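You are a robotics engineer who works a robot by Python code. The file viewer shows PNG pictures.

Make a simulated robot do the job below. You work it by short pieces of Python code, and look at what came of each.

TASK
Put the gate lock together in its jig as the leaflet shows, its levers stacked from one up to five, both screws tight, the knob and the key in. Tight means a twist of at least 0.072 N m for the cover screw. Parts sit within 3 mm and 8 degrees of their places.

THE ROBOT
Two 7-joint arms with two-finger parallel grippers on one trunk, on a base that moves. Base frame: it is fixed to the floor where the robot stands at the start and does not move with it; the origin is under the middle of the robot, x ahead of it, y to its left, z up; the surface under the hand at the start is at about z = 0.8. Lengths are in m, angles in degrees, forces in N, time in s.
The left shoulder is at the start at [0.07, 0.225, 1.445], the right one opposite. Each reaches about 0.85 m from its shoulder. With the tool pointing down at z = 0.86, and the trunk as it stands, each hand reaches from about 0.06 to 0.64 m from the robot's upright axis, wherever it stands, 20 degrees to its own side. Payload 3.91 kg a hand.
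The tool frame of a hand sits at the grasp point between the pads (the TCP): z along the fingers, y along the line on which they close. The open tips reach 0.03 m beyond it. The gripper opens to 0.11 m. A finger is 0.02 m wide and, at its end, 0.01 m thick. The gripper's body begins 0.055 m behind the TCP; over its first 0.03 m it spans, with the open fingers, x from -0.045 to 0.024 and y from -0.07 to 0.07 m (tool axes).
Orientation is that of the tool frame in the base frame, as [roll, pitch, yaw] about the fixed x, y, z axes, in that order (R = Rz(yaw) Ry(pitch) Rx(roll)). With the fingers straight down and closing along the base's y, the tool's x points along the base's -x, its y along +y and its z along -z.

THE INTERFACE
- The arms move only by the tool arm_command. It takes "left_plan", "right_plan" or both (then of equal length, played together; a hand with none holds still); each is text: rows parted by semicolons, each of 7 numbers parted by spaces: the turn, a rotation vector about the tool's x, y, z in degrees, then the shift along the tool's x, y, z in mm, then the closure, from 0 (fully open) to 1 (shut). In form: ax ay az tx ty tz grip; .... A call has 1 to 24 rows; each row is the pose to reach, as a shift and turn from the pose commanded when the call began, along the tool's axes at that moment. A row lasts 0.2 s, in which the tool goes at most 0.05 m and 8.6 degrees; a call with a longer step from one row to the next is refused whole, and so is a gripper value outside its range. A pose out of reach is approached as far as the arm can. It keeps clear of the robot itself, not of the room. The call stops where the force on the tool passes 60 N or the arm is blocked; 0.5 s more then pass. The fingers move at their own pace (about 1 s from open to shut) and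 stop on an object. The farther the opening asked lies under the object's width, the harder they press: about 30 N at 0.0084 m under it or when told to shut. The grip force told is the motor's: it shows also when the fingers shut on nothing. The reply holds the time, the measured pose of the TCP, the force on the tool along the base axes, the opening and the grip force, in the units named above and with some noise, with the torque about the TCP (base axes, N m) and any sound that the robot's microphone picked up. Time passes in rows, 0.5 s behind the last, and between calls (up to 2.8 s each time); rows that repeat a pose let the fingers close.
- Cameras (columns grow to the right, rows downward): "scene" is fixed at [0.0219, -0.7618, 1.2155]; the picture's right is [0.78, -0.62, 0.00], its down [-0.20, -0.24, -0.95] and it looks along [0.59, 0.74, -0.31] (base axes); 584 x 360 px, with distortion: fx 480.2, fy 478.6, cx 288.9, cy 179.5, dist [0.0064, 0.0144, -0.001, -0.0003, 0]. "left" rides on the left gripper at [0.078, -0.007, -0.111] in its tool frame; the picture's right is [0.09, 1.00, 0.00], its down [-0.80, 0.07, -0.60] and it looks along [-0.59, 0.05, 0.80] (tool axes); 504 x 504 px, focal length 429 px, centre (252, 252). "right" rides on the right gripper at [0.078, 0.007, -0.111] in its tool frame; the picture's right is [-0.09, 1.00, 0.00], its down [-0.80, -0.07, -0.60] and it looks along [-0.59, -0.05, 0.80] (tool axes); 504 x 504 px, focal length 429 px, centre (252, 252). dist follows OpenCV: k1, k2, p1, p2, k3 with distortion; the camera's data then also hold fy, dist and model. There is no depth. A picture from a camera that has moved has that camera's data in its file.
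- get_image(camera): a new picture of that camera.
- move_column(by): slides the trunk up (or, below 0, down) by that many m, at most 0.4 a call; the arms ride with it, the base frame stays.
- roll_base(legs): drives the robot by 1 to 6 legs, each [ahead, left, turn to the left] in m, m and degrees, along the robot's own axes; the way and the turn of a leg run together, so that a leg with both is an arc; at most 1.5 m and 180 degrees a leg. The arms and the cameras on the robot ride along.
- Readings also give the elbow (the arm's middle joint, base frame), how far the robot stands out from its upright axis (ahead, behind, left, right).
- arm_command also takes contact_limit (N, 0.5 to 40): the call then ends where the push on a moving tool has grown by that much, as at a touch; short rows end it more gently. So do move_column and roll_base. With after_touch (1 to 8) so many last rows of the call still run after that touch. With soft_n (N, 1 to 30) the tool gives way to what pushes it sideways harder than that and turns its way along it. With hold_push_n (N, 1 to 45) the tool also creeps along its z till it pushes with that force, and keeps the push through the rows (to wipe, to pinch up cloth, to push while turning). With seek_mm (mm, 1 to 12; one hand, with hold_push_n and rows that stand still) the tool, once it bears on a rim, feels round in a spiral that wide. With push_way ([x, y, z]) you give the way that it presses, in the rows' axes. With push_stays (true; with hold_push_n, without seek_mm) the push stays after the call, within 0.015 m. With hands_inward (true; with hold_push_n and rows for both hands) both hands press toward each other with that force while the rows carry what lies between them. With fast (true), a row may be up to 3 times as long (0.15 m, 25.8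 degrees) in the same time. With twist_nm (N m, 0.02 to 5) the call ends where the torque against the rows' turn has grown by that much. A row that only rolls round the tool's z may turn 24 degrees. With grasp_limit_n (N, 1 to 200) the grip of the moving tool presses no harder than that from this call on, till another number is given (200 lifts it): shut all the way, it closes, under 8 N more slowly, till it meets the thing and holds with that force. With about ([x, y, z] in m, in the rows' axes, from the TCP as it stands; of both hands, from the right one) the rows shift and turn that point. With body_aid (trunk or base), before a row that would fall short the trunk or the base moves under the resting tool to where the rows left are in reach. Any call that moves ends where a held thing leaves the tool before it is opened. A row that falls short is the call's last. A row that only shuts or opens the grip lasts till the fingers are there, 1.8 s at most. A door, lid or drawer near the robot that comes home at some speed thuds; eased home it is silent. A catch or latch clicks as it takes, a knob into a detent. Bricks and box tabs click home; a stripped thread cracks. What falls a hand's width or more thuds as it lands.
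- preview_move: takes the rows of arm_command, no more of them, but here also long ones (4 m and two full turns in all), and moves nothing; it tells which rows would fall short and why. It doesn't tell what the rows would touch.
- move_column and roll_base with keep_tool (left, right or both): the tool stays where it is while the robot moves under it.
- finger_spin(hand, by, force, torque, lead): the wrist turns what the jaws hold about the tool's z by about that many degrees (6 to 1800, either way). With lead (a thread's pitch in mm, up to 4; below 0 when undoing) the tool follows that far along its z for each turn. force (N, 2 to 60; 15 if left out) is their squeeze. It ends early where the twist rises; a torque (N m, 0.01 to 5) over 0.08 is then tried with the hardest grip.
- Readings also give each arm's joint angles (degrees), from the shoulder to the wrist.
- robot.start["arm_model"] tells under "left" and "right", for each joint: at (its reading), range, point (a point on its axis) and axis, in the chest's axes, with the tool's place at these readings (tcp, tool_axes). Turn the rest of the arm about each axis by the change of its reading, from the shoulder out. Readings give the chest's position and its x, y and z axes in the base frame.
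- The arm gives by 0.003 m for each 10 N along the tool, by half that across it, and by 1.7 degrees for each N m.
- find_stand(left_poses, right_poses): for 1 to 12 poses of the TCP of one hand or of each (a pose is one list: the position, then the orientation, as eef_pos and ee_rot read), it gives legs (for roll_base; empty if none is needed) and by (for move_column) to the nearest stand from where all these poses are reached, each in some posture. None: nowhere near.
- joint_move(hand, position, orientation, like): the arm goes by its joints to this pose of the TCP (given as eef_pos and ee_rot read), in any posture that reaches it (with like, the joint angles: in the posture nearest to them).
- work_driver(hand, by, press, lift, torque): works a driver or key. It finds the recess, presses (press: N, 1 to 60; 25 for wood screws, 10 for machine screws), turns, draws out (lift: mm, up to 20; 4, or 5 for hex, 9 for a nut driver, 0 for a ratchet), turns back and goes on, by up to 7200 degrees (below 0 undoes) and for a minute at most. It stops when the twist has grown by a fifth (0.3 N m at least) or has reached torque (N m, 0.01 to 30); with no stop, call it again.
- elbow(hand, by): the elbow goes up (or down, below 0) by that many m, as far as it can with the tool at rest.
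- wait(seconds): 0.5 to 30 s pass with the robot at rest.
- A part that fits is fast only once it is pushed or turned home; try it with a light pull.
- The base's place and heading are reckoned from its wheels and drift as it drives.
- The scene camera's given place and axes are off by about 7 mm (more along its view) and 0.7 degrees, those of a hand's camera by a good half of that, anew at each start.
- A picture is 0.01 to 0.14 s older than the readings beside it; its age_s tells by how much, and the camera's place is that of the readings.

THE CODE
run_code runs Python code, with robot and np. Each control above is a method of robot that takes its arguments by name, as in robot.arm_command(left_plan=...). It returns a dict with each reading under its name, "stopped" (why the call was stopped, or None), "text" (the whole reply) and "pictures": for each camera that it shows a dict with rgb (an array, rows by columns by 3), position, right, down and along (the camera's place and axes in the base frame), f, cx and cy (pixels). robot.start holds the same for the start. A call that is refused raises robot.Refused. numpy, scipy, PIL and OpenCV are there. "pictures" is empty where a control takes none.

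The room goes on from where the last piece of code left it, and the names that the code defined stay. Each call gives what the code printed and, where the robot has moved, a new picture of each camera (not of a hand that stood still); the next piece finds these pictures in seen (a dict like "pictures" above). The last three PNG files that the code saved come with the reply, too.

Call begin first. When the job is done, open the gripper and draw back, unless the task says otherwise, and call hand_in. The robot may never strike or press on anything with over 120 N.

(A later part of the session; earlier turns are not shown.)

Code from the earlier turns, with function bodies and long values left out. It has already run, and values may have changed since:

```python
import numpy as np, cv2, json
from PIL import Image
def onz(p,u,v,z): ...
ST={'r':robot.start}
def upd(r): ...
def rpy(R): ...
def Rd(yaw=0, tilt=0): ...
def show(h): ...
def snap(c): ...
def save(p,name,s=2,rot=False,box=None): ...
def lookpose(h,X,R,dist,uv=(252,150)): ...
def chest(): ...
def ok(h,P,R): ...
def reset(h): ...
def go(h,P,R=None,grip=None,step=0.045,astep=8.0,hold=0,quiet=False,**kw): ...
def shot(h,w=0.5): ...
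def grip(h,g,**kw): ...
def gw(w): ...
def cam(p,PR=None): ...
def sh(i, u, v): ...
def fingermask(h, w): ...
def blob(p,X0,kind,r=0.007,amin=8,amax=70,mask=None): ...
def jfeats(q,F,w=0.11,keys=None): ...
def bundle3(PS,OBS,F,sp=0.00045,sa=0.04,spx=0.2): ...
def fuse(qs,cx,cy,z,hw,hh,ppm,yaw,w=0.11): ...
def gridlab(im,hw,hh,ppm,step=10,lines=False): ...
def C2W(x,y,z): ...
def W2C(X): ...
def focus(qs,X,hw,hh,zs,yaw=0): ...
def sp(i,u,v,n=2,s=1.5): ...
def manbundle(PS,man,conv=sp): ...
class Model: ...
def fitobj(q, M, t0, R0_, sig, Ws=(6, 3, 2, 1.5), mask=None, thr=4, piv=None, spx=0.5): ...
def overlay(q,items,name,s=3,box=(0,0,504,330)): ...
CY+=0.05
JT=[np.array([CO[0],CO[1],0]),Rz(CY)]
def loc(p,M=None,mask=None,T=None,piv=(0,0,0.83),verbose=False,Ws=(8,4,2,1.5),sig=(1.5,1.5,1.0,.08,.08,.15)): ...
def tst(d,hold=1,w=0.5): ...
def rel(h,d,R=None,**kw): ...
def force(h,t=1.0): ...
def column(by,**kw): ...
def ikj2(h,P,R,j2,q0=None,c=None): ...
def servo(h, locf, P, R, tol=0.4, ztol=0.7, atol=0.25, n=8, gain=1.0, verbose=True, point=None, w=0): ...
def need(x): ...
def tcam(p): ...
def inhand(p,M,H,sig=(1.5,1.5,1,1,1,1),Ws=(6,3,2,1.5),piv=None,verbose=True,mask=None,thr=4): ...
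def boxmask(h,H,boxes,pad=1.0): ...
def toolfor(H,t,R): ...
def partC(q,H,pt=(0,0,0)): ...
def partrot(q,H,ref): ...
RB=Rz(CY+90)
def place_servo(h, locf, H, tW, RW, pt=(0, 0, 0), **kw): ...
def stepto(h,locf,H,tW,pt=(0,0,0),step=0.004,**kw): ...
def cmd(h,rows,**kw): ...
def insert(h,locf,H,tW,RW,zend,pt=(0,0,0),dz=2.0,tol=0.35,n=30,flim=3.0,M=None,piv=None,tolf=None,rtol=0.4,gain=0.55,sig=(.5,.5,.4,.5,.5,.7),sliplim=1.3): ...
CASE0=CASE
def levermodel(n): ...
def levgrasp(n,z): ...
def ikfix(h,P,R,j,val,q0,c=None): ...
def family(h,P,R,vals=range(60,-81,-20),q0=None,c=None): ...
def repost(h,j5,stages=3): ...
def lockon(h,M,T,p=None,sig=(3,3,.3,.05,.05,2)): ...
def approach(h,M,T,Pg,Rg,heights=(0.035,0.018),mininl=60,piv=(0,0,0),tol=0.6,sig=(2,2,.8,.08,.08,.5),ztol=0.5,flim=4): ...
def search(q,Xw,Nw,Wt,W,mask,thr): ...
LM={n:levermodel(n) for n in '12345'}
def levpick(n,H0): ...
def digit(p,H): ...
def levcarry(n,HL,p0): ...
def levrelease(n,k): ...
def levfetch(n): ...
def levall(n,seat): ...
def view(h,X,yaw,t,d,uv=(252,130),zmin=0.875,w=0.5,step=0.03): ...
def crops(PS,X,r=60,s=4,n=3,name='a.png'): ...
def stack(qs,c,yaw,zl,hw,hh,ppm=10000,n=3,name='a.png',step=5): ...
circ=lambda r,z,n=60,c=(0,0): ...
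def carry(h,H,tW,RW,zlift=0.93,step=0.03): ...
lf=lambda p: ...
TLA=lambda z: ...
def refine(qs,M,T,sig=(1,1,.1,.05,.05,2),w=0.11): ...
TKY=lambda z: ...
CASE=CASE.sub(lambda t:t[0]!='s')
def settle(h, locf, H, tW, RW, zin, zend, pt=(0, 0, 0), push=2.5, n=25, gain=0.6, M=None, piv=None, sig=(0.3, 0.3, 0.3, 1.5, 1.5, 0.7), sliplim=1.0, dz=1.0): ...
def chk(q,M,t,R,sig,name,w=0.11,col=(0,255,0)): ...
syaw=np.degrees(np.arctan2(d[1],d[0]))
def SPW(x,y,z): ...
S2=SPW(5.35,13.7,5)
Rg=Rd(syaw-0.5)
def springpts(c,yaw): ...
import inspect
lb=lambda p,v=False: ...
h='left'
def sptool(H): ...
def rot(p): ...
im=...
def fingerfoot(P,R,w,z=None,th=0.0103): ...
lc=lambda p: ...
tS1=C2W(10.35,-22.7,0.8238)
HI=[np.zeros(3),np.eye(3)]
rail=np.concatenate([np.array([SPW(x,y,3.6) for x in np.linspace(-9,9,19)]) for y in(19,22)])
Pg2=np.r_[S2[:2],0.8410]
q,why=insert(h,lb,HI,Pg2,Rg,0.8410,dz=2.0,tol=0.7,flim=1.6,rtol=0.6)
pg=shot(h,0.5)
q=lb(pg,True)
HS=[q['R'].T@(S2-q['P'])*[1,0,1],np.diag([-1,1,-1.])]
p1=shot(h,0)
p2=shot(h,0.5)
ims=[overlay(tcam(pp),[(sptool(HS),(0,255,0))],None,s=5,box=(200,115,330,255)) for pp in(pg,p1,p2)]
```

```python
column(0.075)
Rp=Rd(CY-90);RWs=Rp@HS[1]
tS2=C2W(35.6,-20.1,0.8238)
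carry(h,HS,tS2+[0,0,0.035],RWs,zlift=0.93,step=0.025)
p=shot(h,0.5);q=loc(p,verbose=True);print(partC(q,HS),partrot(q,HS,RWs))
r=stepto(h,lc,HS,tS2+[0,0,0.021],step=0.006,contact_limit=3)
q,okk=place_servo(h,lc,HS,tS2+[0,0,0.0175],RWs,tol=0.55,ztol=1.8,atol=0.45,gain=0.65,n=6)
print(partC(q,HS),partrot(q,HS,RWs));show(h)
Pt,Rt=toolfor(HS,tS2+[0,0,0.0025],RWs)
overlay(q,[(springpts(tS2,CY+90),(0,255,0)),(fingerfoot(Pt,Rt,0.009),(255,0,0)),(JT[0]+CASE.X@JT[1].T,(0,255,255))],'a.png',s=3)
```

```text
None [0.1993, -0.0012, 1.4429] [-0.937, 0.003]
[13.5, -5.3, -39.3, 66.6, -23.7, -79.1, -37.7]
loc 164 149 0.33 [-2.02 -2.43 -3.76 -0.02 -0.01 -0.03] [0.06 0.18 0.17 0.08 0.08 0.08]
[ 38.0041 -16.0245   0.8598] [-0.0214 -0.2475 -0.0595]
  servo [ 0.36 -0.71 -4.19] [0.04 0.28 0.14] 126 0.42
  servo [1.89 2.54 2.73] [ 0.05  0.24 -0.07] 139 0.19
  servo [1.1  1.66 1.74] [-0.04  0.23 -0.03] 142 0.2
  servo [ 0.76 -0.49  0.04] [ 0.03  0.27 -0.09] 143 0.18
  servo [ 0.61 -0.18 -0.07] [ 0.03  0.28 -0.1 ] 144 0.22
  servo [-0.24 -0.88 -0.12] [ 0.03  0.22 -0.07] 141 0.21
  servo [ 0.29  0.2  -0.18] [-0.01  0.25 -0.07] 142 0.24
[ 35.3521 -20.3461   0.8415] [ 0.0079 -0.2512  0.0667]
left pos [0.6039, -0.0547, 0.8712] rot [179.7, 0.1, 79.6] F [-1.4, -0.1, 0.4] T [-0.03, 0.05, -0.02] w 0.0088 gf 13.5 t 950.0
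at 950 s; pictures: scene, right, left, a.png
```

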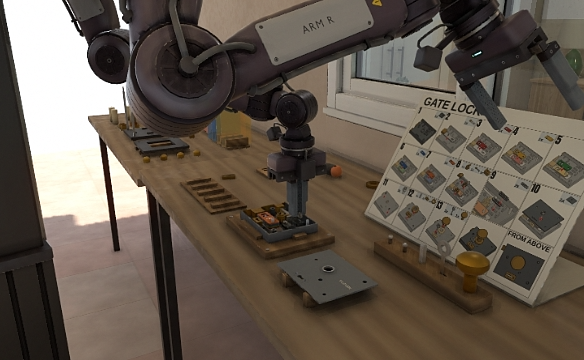

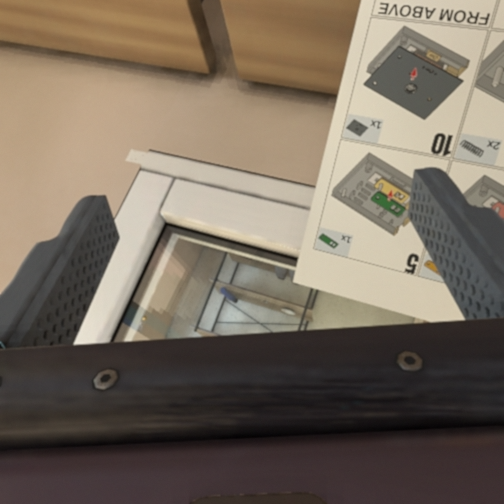

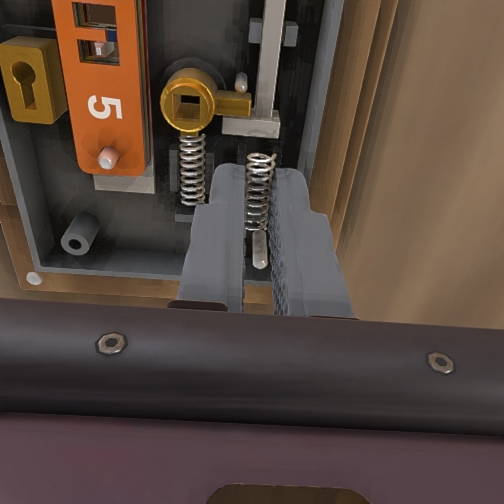

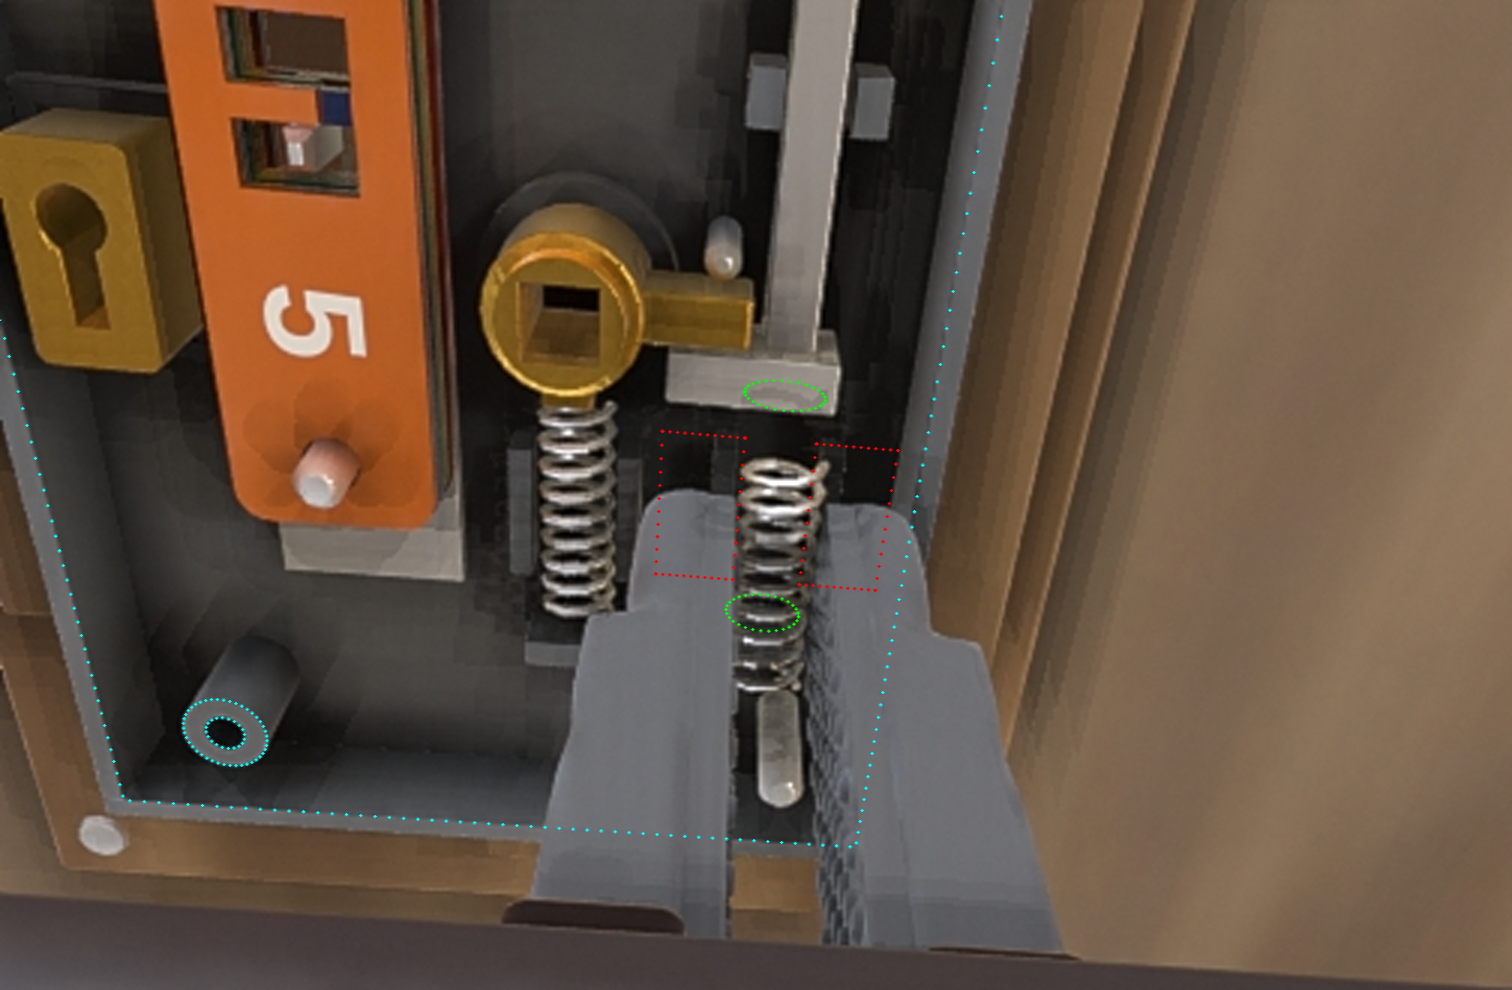

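```python
def lc(p):
    qs=[loc(p,Ws=W_) for W_ in((4,2,1.5),(8,4,2,1.5))]
    return max(qs,key=lambda q:q['st']['inl']-100*q['st']['rms'])
q=lc(shot(h,0));print(q['st']['v'],q['st']['inl'],q['st']['rms'])
q,why=insert(h,lc,HS,tS2,RWs,0.8265,dz=2.0,tol=0.6,flim=2.5,rtol=0.5)
print(why,partC(q,HS));show(h);print(q['st']['v'],q['st']['inl'],q['st']['rms'])
overlay(q,[(springpts(tS2,CY+90),(0,255,0)),(q['P']+sptool(HS)@q['R'].T,(255,0,0)),(JT[0]+CASE.X@JT[1].T,(0,255,255))],'a.png',s=3)
```

```text
[-0.9346  0.5789 -0.0969 -0.0112 -0.0095 -0.1364] 141 0.24
  z 0.8415 e [0.25 0.25] rv [-0.01  0.25 -0.07] F [ 0.2  0.4 -0.1] slip [0. 0. 0.]
  z 0.8406 e [-0.43 -0.36] rv [ 0.05  0.24 -0.03] F [ 0.2 -0.2 -0.2] slip [0. 0. 0.]
  z 0.8382 e [-0.08  0.62] rv [ 0.02  0.22 -0.04] F [0.1 0.  0.1] slip [0. 0. 0.]
  z 0.8382 e [0.79 0.08] rv [-0.03  0.23 -0.07] F [ 0.1  0.4 -0.4] slip [0. 0. 0.]
  z 0.8383 e [0.67 0.13] rv [-0.03  0.24 -0.06] F [ 0.  -0.2 -0.2] slip [0. 0. 0.]
  z 0.8373 e [-0.77 -0.03] rv [ 0.04  0.22 -0.02] F [ 0.4  0.1 -0.6] slip [0. 0. 0.]
  z 0.8372 e [-0.73 -0.19] rv [ 0.03  0.22 -0.03] F [ 0.2 -0.2 -0.1] slip [0. 0. 0.]
  z 0.8373 e [0.57 0.16] rv [ 0.06  0.27 -0.04] F [ 0.2  0.2 -0.1] slip [0. 0. 0.]
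  z 0.8367 e [-0.82  0.24] rv [ 0.14  0.27 -0.06] F [-0.1  0.2 -0.3] slip [0. 0. 0.]
  z 0.8366 e [-0.38 -0.97] rv [ 0.07  0.29 -0.03] F [ 0.4  0.2 -0. ] slip [0. 0. 0.]
  z 0.8365 e [ 0.01 -0.08] rv [ 0.14  0.14 -0.03] F [ 0.4  0.1 -0. ] slip [0. 0. 0.]
  z 0.8346 e [ 0.25 -1.4 ] rv [ 0.07  0.25 -0.04] F [ 0.1  0.  -0.5] slip [0. 0. 0.]
  z 0.8343 e [-0.34  0.68] rv [ 0.1   0.21 -0.03] F [-0.2  0.1 -0.1] slip [0. 0. 0.]
  z 0.8344 e [0.44 0.08] rv [ 0.07  0.29 -0.07] F [0.5 0.2 0. ] slip [0. 0. 0.]
  z 0.8324 e [0.24 0.28] rv [ 0.05  0.22 -0.02] F [-0.4 -0.2  0.1] slip [0. 0. 0.]
loc 120 80 0.6 [ 0.1   1.91  1.94 -0.   -0.   -0.18] [0.15 0.29 0.29 0.08 0.08 0.11]
  z 0.8306 e [0.59 0.59] rv [ 0.03  0.23 -0.04] F [ 0.2 -0.  -0.3] slip [0. 0. 0.]
  z 0.8305 e [0.66 0.66] rv [ 0.03  0.23 -0.03] F [-0.   0.  -0.1] slip [0. 0. 0.]
  z 0.8296 e [ 0.08 -0.19] rv [ 0.08  0.24 -0.02] F [-0.2 -0.1 -0.2] slip [0. 0. 0.]
  z 0.8275 e [-0.76  0.27] rv [0.06 0.26 0.01] F [ 0.2  0.1 -0.4] slip [0. 0. 0.]
  z 0.8274 e [-0.75  0.01] rv [0.05 0.26 0.01] F [ 0.  -0.4  0. ] slip [0. 0. 0.]
  z 0.8283 e [ 0.07 -0.62] rv [ 0.03  0.18 -0.02] F [-0.3 -0.2  0.3] slip [0. 0. 0.]
  z 0.8271 e [ 0.2  -0.31] rv [0.09 0.17 0.03] F [ 0.3 -0.2 -0.2] slip [0. 0. 0.]
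  z 0.8275 e [-0.93  0.26] rv [ 0.05  0.27 -0.02] F [-0.1 -0.1 -0.1] slip [0. 0. 0.]
  z 0.8274 e [-0.07 -0.36] rv [ 0.08  0.21 -0.02] F [ 0.1 -0.2  0.3] slip [0. 0. 0.]
  z 0.8263 e [-0.12  0.05] rv [ 0.09  0.24 -0.01] F [-0.  -0.  -0.1] slip [0. 0. 0.]
end [ 35.7204 -20.1494   0.8263]
left pos [0.6055, -0.0544, 0.8569] rot [179.7, 0.1, 79.6] F [-0.7, -0.5, -0.8] T [0.0, -0.02, 0.01] w 0.0088 gf 13.1 t 977.1
[-0.2625  0.6144  1.4833  0.0005 -0.0069 -0.1622] 127 0.24
at 977 s; pictures: scene, left, a.png
```

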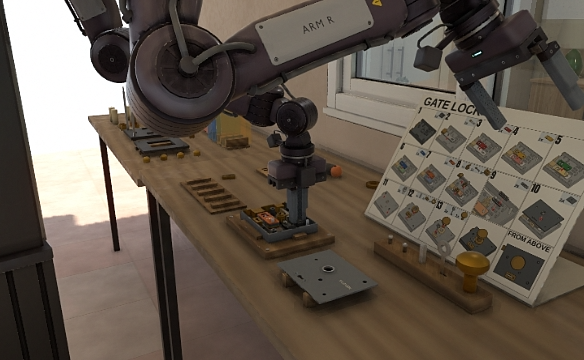

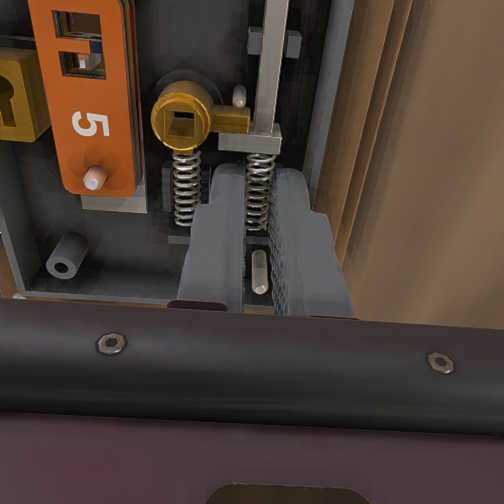

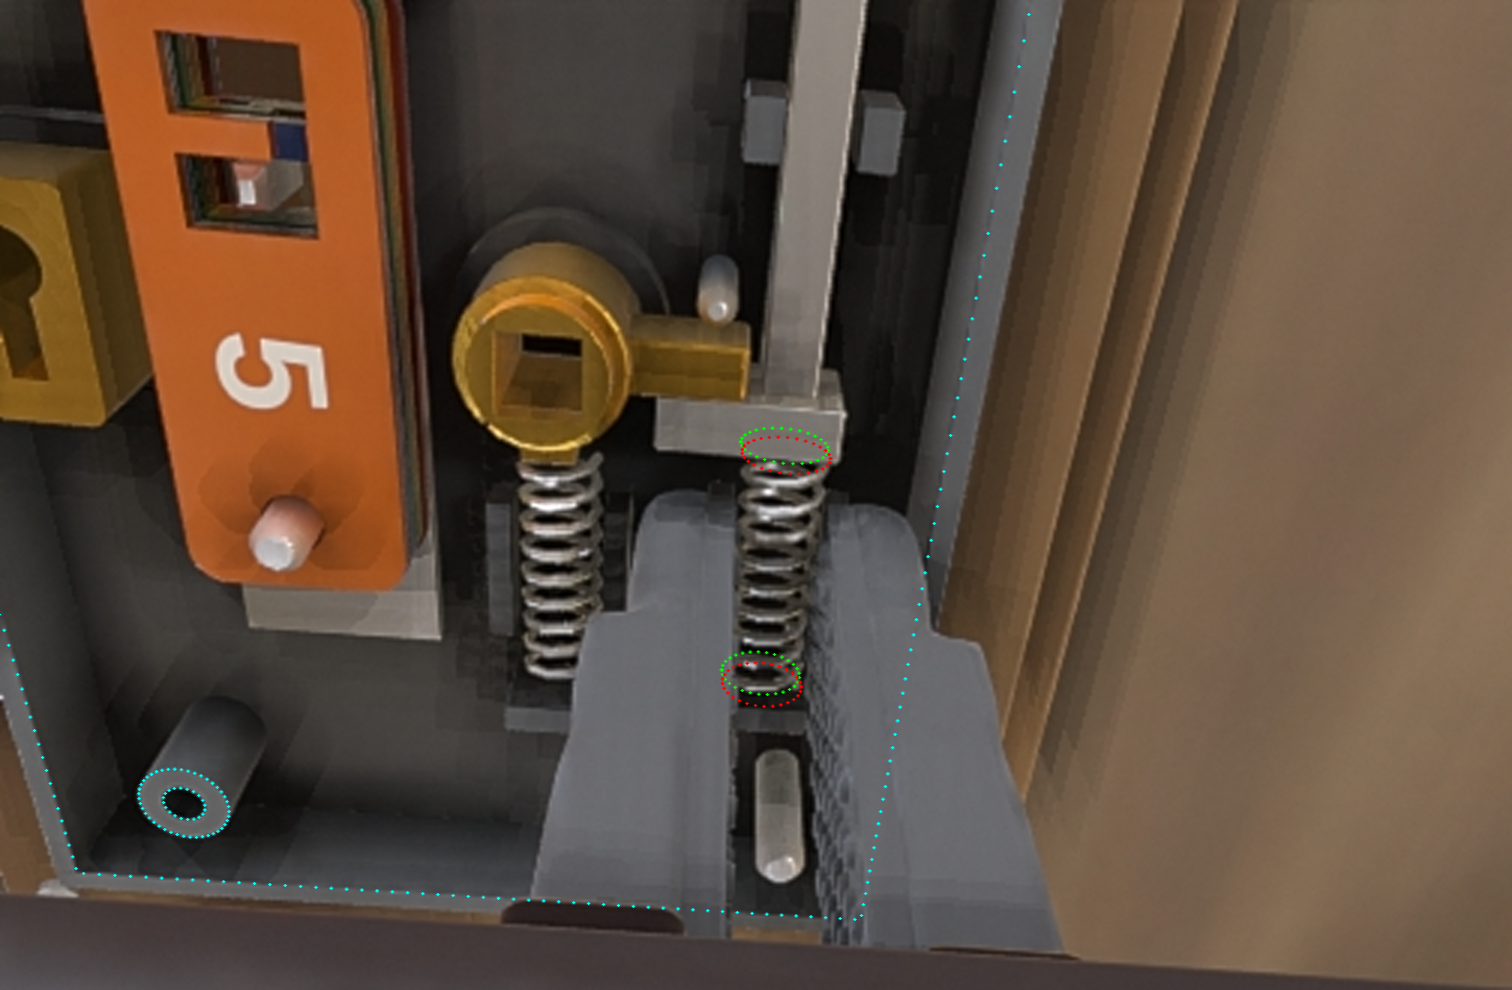

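```python
r=grip(h,gw(0.0120));show(h)
p1=shot(h,0.5)
r=rel(h,(-0.5,0,14),step=0.003,hold=1,contact_limit=4);show(h);need(not r['stopped']);r=rel(h,(0,0,45),step=0.01,hold=1)
r=grip(h,gw(0.10))
VV=[]
for (X,Y,t,d) in((10,-5,-22,0.215),):
    R=Rd(CY-90,t);P=lookpose(h,C2W(X,Y,0.83),R,d,(252,165));print(P)
    need(P[2]>0.88 and ok(h,P,R));go(h,P,R,hold=1,quiet=True,step=0.02);p=shot(h,0.5);q=loc(p,verbose=True);VV.append(q)
overlay(q,[(springpts(tS2,CY+90),(0,255,0)),(springpts(tS1,CY+90),(0,255,0))],'a.png',s=4,box=(60,0,440,330))
print(ST['all']['left_joint angles'])
```

```text
left pos [0.6054, -0.0544, 0.8569] rot [179.8, 0.0, 79.6] F [-0.5, -0.3, 0.1] T [0.01, -0.01, -0.01] w 0.0123 gf 0.1 t 977.8
left pos [0.604, -0.0541, 0.8696] rot [179.8, 0.0, 79.6] F [0.2, 0.4, 0.1] T [0.03, 0.01, 0.0] w 0.0124 gf 0.0 t 979.7
[ 0.5791 -0.0545  0.9124]
loc 292 286 0.17 [-0.88 -0.26 -0.57  0.    0.   -0.2 ] [0.03 0.05 0.11 0.07 0.08 0.04]
[19.9, -6.4, -59.2, 64.9, -12.6, -96.8, -30.9]
at 985 s; pictures: scene, left, a.png
```

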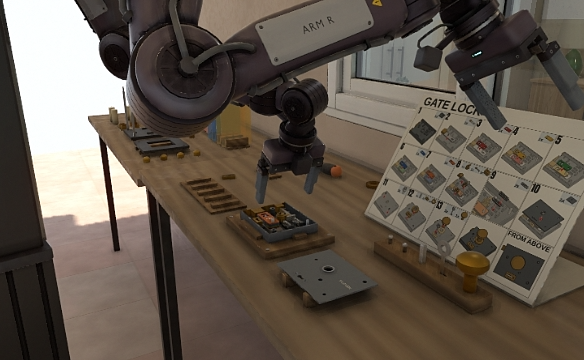

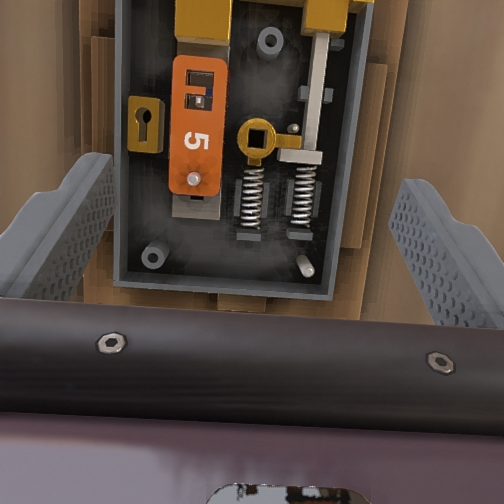

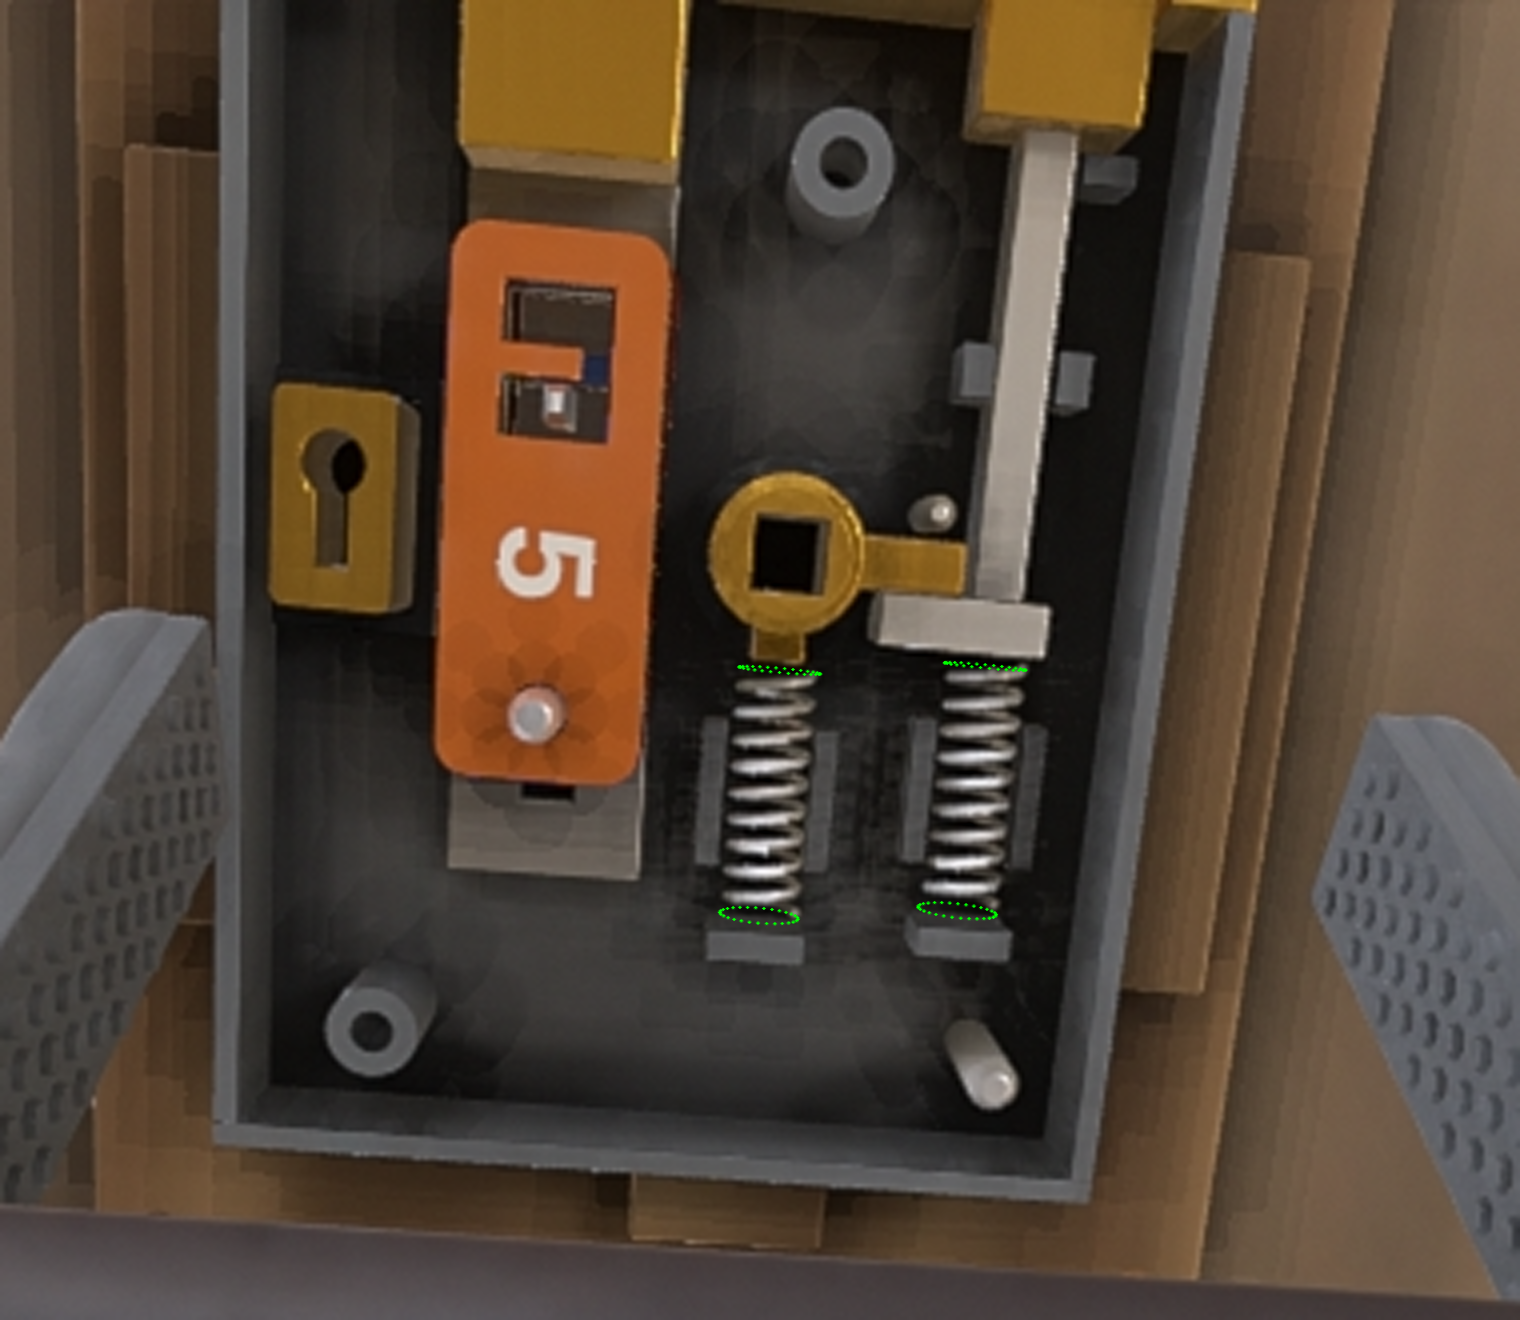

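```python
mk=fingermask(h,0.10)
for nm,M,t0,R0_ in(('lever5',LM['5'],C2W(-18,-14,0.8333),RB),):
    t,R_,s_=fitobj(q,M,t0,R0_,(1,1,.5,.3,.3,3),mask=mk);print(nm,W2C(t),rpy(R0_.T@R_),s_['inl'],s_['rms'])
print(set(CASE0.tag),set(CASE.tag))
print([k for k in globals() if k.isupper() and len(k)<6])
print(ST['all']['stands out (ahead, behind, left, right)'] if 'stands out (ahead, behind, left, right)' in ST['all'] else [k for k in ST['all']])
print({k:v for k,v in ST['all'].items() if k.startswith(('right_e','right_j','robot','stands','chest p','left_el'))})
q0=np.array(ST['all']['left_joint angles']);c,C=chest()
for dy in(0,-0.15,-0.22,-0.3):
  for nm,P,R in(('cover',[0.48,-0.27,0.86],Rd(CY)),('jigA',C2W(12,48,0.87),Rd(CY)),('jigB',C2W(-36,-54,0.87),Rd(CY)),('knob',[0.635,-0.42,0.90],Rd(CY)),('esc',[0.688,0.354,0.84],Rd(CY))):
    qq,er=ikfix(h,np.array(P),R,4,0,np.array([10,5,-20,70,0,-80,0.]),c+[0,dy,0]);print(dy,nm,qq,er)
```

```text
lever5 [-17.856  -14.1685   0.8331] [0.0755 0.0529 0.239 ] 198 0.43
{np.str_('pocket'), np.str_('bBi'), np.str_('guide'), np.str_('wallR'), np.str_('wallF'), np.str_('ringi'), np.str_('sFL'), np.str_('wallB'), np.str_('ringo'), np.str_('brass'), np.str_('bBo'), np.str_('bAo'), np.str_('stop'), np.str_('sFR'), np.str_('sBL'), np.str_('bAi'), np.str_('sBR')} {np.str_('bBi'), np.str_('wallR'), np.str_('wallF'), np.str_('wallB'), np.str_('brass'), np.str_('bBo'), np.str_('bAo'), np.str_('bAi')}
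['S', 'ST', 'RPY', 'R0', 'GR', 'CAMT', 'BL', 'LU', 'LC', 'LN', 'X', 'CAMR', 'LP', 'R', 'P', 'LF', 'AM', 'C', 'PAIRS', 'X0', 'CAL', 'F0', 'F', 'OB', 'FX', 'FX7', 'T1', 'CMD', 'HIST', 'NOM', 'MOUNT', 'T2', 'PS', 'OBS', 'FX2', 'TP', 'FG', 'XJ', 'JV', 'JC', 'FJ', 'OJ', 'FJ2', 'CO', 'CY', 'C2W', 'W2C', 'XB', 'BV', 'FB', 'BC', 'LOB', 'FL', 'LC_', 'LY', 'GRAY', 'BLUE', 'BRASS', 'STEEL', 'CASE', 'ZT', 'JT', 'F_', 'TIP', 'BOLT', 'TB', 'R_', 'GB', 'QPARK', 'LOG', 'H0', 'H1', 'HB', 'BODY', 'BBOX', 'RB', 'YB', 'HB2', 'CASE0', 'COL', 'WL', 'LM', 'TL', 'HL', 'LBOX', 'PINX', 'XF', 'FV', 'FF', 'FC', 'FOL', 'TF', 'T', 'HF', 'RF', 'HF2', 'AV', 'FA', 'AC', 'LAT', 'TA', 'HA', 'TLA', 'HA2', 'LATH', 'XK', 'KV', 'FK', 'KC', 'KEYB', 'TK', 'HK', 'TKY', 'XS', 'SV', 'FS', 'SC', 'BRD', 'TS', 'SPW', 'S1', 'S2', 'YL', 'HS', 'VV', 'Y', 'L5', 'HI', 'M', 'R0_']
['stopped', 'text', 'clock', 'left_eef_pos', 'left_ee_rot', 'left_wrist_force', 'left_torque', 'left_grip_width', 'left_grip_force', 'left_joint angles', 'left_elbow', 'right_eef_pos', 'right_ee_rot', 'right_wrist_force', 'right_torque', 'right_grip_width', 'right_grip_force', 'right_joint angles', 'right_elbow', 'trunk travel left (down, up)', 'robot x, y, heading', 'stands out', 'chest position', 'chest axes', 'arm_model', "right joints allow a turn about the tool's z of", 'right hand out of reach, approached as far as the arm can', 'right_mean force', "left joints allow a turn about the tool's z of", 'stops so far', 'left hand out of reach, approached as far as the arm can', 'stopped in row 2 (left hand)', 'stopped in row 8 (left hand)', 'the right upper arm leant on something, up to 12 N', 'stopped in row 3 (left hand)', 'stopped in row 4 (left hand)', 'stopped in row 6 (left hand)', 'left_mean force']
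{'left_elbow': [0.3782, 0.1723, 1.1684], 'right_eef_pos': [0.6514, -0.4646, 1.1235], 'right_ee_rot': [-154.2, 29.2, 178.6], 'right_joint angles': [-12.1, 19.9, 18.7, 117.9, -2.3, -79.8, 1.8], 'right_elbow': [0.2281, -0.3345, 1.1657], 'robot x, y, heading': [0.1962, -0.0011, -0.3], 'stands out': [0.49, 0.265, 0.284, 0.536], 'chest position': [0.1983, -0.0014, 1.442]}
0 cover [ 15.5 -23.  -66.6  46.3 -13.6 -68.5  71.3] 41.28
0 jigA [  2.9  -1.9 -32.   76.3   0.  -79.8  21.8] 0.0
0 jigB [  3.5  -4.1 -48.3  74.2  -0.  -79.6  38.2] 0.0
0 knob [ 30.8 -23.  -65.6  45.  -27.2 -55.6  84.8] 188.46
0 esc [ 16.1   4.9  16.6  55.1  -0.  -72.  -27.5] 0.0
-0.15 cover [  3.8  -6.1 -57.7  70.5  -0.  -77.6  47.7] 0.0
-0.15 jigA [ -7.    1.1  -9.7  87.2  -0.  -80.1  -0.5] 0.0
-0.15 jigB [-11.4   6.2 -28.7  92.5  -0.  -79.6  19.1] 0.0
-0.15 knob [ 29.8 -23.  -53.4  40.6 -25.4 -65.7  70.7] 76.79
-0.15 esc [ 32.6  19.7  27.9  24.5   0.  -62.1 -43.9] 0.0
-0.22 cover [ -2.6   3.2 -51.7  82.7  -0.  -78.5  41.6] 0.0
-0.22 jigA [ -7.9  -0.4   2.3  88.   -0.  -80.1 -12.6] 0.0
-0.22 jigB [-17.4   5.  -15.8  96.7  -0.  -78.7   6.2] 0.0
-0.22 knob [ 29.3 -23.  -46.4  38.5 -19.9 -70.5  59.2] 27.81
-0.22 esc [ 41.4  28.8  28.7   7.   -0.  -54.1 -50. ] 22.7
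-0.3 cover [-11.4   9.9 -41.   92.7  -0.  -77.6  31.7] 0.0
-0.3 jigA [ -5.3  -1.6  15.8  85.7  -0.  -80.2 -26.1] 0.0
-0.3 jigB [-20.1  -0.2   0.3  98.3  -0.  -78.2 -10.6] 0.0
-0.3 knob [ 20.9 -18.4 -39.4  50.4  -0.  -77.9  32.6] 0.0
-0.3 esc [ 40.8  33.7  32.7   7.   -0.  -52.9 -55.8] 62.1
at 985 s; pictures: none, as the robot has not moved
```

```python
pr=snap('right');save(pr,'a.png',s=2)
for u,v in((200,5),(212,70),(225,5),(240,78)): print(np.round(onz(pr,u,v,0.7996),3))
```

```text
[ 0.804 -0.707  0.8  ]
[ 0.895 -0.733  0.8  ]
[ 0.805 -0.676  0.8  ]
[ 0.907 -0.696  0.8  ]
at 985 s; pictures: a.png
```

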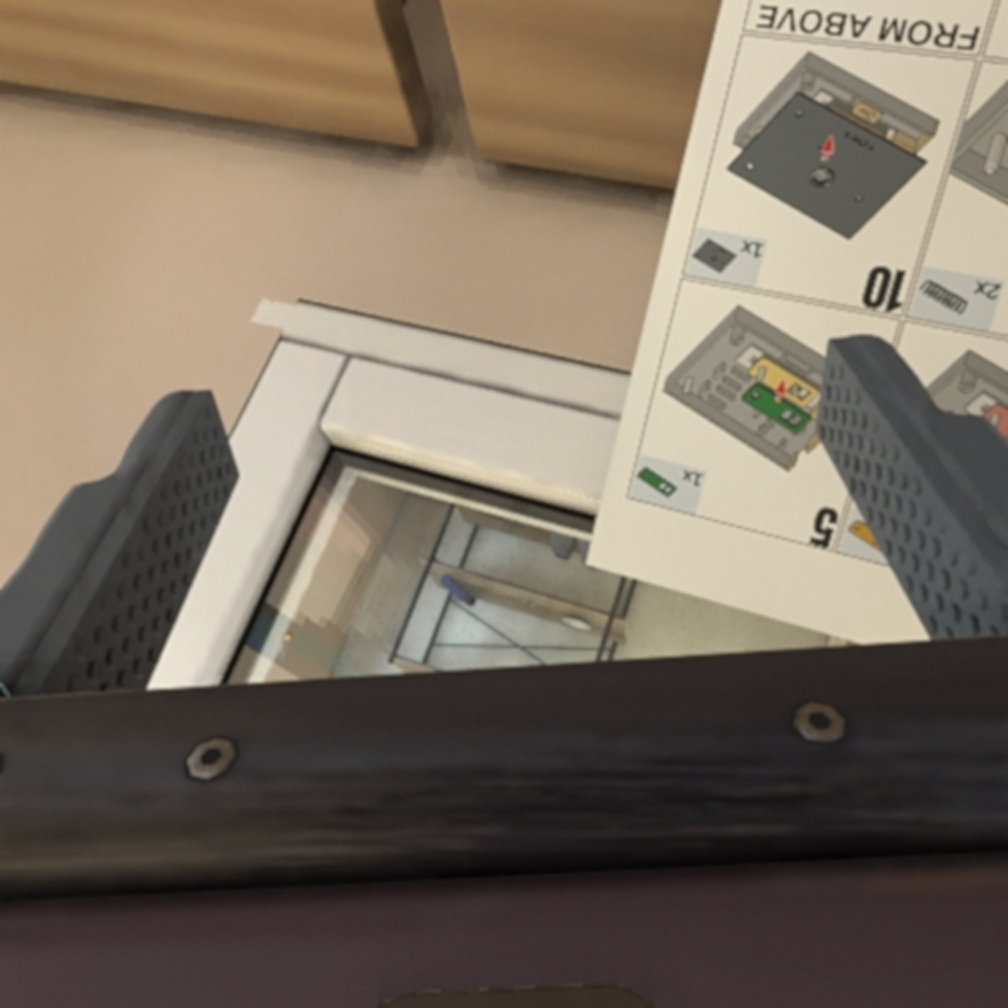

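```python
rel(h,(0,60,70),step=0.03)
R=Rd(-128,32);P=np.array([0.52,0.0,1.0]);need(ok(h,P,R));go(h,P,R,step=0.03,hold=1)
p=shot(h,0.5);q=cam(p);print(ST['all']['left_joint angles'])
ring=lambda c,r,z: np.array([[c[0]+r*np.cos(a),c[1]+r*np.sin(a),z] for a in np.linspace(0,6.28,80)])
im=overlay(q,[(ring((0.16,-0.25),0.28,0.0),(0,255,0)),(np.array([[0.02,-0.76,z] for z in np.linspace(0,1.2,40)]),(255,0,0))],None,s=3)
Image.fromarray(im[::-1,::-1]).save('a.png')
```

```text
left hand would fall short: row 8 (row 8: the arm would meet the robot's body; short by 0.003 m and 3.0 degrees; another posture of the arm reaches the last pose; with body_aid the robot looks for a place from which the rows are in reach)
Traceback (most recent call last):
  File "code126", line 2, in <module>
    R=Rd(-128,32);P=np.array([0.52,0.0,1.0]);need(ok(h,P,R));go(h,P,R,step=0.03,hold=1)
                                             ~~~~^^^^^^^^^^^
  File "code49", line 6, in need
    if not x: raise RuntimeError('abort')
              ^^^^^^^^^^^^^^^^^^^^^^^^^^^
RuntimeError: abort
at 986 s; pictures: scene, left
```

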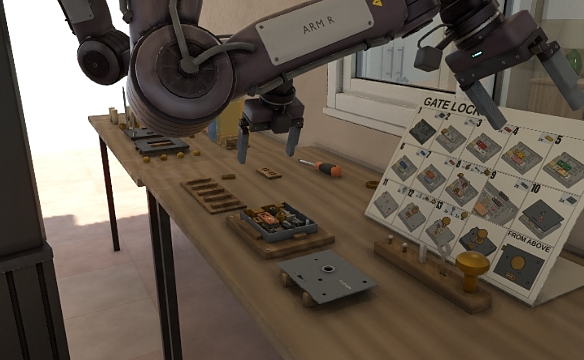

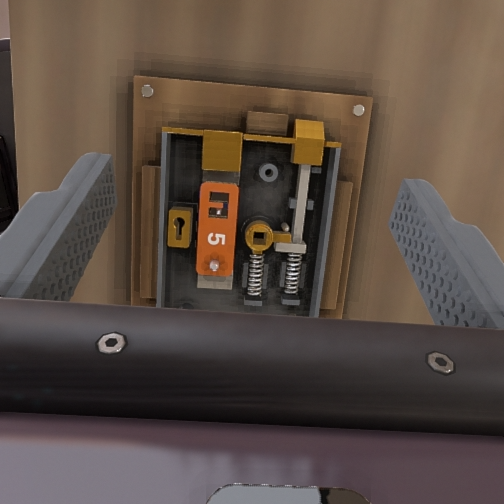

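```python
pJ0=shot(h,0.5)
for P,R in((np.array([0.52,0.10,1.0]),Rd(-122,25)),(np.array([0.55,0.15,1.0]),Rd(-118,22))):
    if ok(h,P,R): break
else: need(0)
go(h,P,R,step=0.03,hold=1)
p=shot(h,0.5);q=cam(p);print(ST['all']['left_joint angles'])
ring=lambda c,r,z: np.array([[c[0]+r*np.cos(a),c[1]+r*np.sin(a),z] for a in np.linspace(0,6.28,80)])
im=overlay(q,[(ring((0.16,-0.25),0.28,0.0),(0,255,0)),(np.array([[0.02,-0.76,z] for z in np.linspace(0,1.2,40)]),(255,0,0))],None,s=3)
Image.fromarray(im[::-1,::-1]).save('a.png')
```

```text
left pos [0.5178, 0.1031, 0.9983] rot [179.7, 24.9, 57.9] F [0.0, 0.8, 0.5] T [-0.02, 0.0, 0.03] w 0.1 gf 0.0 t 989.8
[-14.9, -8.7, -10.6, 111.0, 34.7, -111.0, -146.8]
at 990 s; pictures: scene, left, a.png
```

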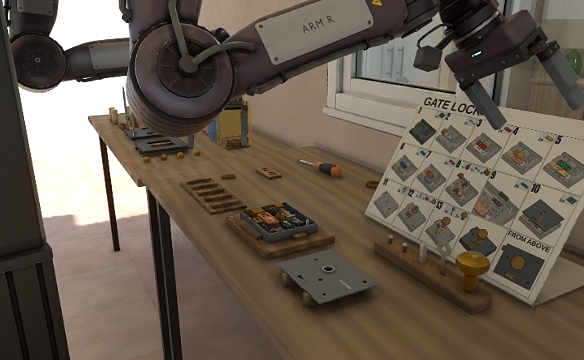

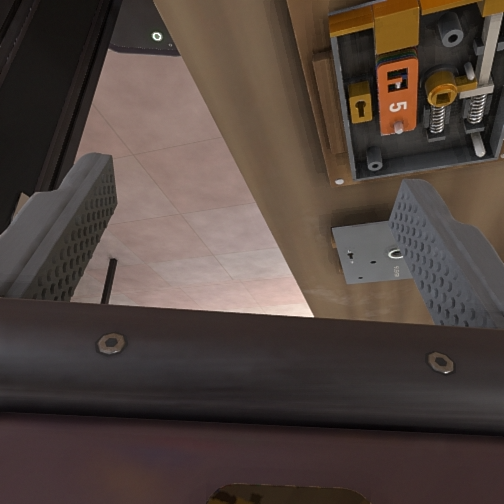

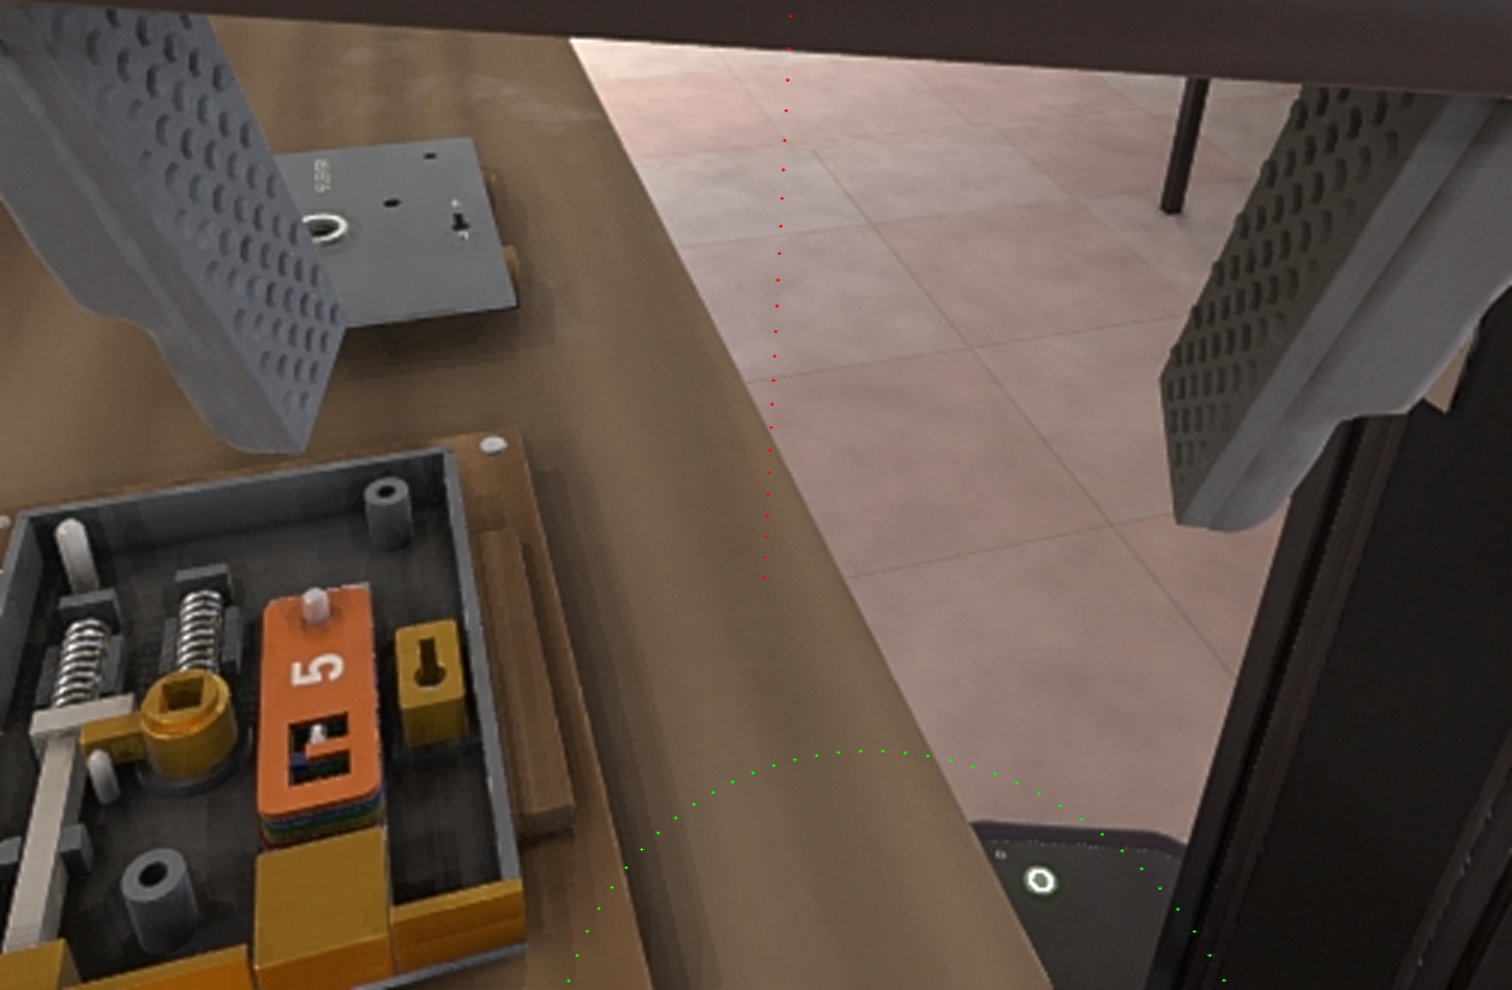

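```python
P=np.array([0.55,0.24,1.02]);R=Rd(10,-5)
need(ok(h,P,R));go(h,P,R,step=0.03,hold=1);print(ST['all']['left_joint angles'])
r=upd(robot.roll_base(legs=[[-0.045,-0.2,0],[0,0,-25]]));print(r['text'][:200]);print(r['stopped'],r['robot x, y, heading'],r['stands out'])
upd(robot.wait(seconds=1.0));reset('left');reset('right');show('left');show('right');print(ST['all']['chest axes'],ST['all']['chest position'])
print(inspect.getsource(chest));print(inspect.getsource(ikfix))
```

```text
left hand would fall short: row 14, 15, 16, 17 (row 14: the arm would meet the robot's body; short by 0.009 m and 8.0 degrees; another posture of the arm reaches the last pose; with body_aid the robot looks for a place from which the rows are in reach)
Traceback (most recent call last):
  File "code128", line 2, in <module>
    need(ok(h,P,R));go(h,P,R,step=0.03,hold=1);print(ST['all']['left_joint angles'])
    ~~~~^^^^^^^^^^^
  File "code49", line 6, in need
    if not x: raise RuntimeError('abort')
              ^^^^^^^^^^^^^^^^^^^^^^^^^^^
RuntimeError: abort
at 990 s; pictures: scene
```

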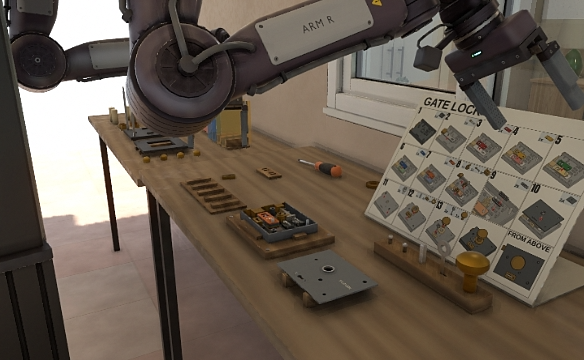

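```python
P=np.array([0.60,0.24,1.0]);R=Rd(0,18)
need(ok(h,P,R));go(h,P,R,step=0.03,hold=1);print(ST['all']['left_joint angles'])
r=upd(robot.roll_base(legs=[[-0.045,-0.2,0],[0,0,-25]]));print(r['text'][:200]);print(r['stopped'],r['robot x, y, heading'],r['stands out'])
upd(robot.wait(seconds=1.0));reset('left');reset('right');show('left');show('right');print(ST['all']['chest axes'],ST['all']['chest position'])
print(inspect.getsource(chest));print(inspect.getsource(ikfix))
```

```text
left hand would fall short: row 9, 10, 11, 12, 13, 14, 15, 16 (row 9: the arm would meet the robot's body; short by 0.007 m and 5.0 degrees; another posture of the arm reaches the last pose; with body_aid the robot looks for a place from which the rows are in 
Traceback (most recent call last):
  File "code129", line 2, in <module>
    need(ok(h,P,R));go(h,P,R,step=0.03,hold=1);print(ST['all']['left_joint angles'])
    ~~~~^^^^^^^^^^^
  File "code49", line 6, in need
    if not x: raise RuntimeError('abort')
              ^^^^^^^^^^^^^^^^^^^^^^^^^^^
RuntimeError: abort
at 990 s; pictures: scene
```

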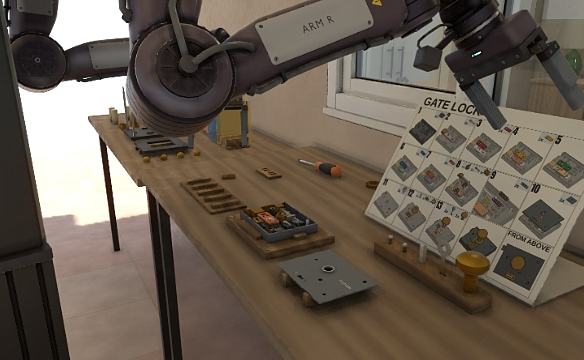

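```python
for P,R in((np.array([0.66,0.20,0.97]),Rd(-100,0)),(np.array([0.66,0.22,0.98]),Rd(-10,14))):
    need(ok(h,P,R));r=go(h,P,R,step=0.03,hold=1);print(ST['all']['left_joint angles']);need(not r['stopped'])
r=upd(robot.roll_base(legs=[[-0.045,-0.2,0],[0,0,-25]]));print(r['text'][:200]);print(r['stopped'],r['robot x, y, heading'],r['stands out'])
upd(robot.wait(seconds=1.0));reset('left');reset('right');show('left');show('right');print(ST['all']['chest axes'],ST['all']['chest position'])
```

```text
left pos [0.6604, 0.2021, 0.9673] rot [179.8, 0.1, 80.1] F [0.0, -0.3, -0.8] T [0.01, 0.0, 0.01] w 0.1 gf 0.2 t 992.2
[4.6, 2.3, -12.2, 90.9, 36.7, -95.6, -124.3]
left pos [0.6595, 0.2224, 0.9793] rot [179.8, 14.2, 170.1] F [-0.3, -0.6, 0.0] T [0.02, -0.02, 0.01] w 0.1 gf 0.1 t 995.9
[-5.0, -6.1, -0.3, 102.0, 27.0, -82.0, -38.0]
clock: 998.8
left_eef_pos: [0.6675, -0.1841, 0.9791]
left_ee_rot: [179.7, 14.1, 145.5]
left_wrist_force: [0.0, -0.5, 0.3]
left_torque: [0.01, -0.03, -0.02]
left_grip_width: 0.1
left_grip_force: 0.0
le
None [0.154, -0.1977, -24.4] [0.494, 0.265, 0.291, 0.536]
left pos [0.6677, -0.1846, 0.9791] rot [179.8, 14.1, 145.5] F [0.8, -0.4, -0.1] T [-0.01, -0.01, -0.03] w 0.1 gf 0.2 t 999.8
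right pos [0.3758, -0.8051, 1.1227] rot [-154.1, 29.3, 154.3] F [-0.1, 0.0, 0.0] T [-0.03, -0.03, 0.0] w 0.1098 gf 0.1 t 999.8
[[0.9107, -0.4131, -0.0012], [0.4131, 0.9107, 0.0005], [0.0009, -0.0009, 1.0]] [0.1561, -0.1963, 1.4428]
at 1000 s; pictures: scene, right, left
```

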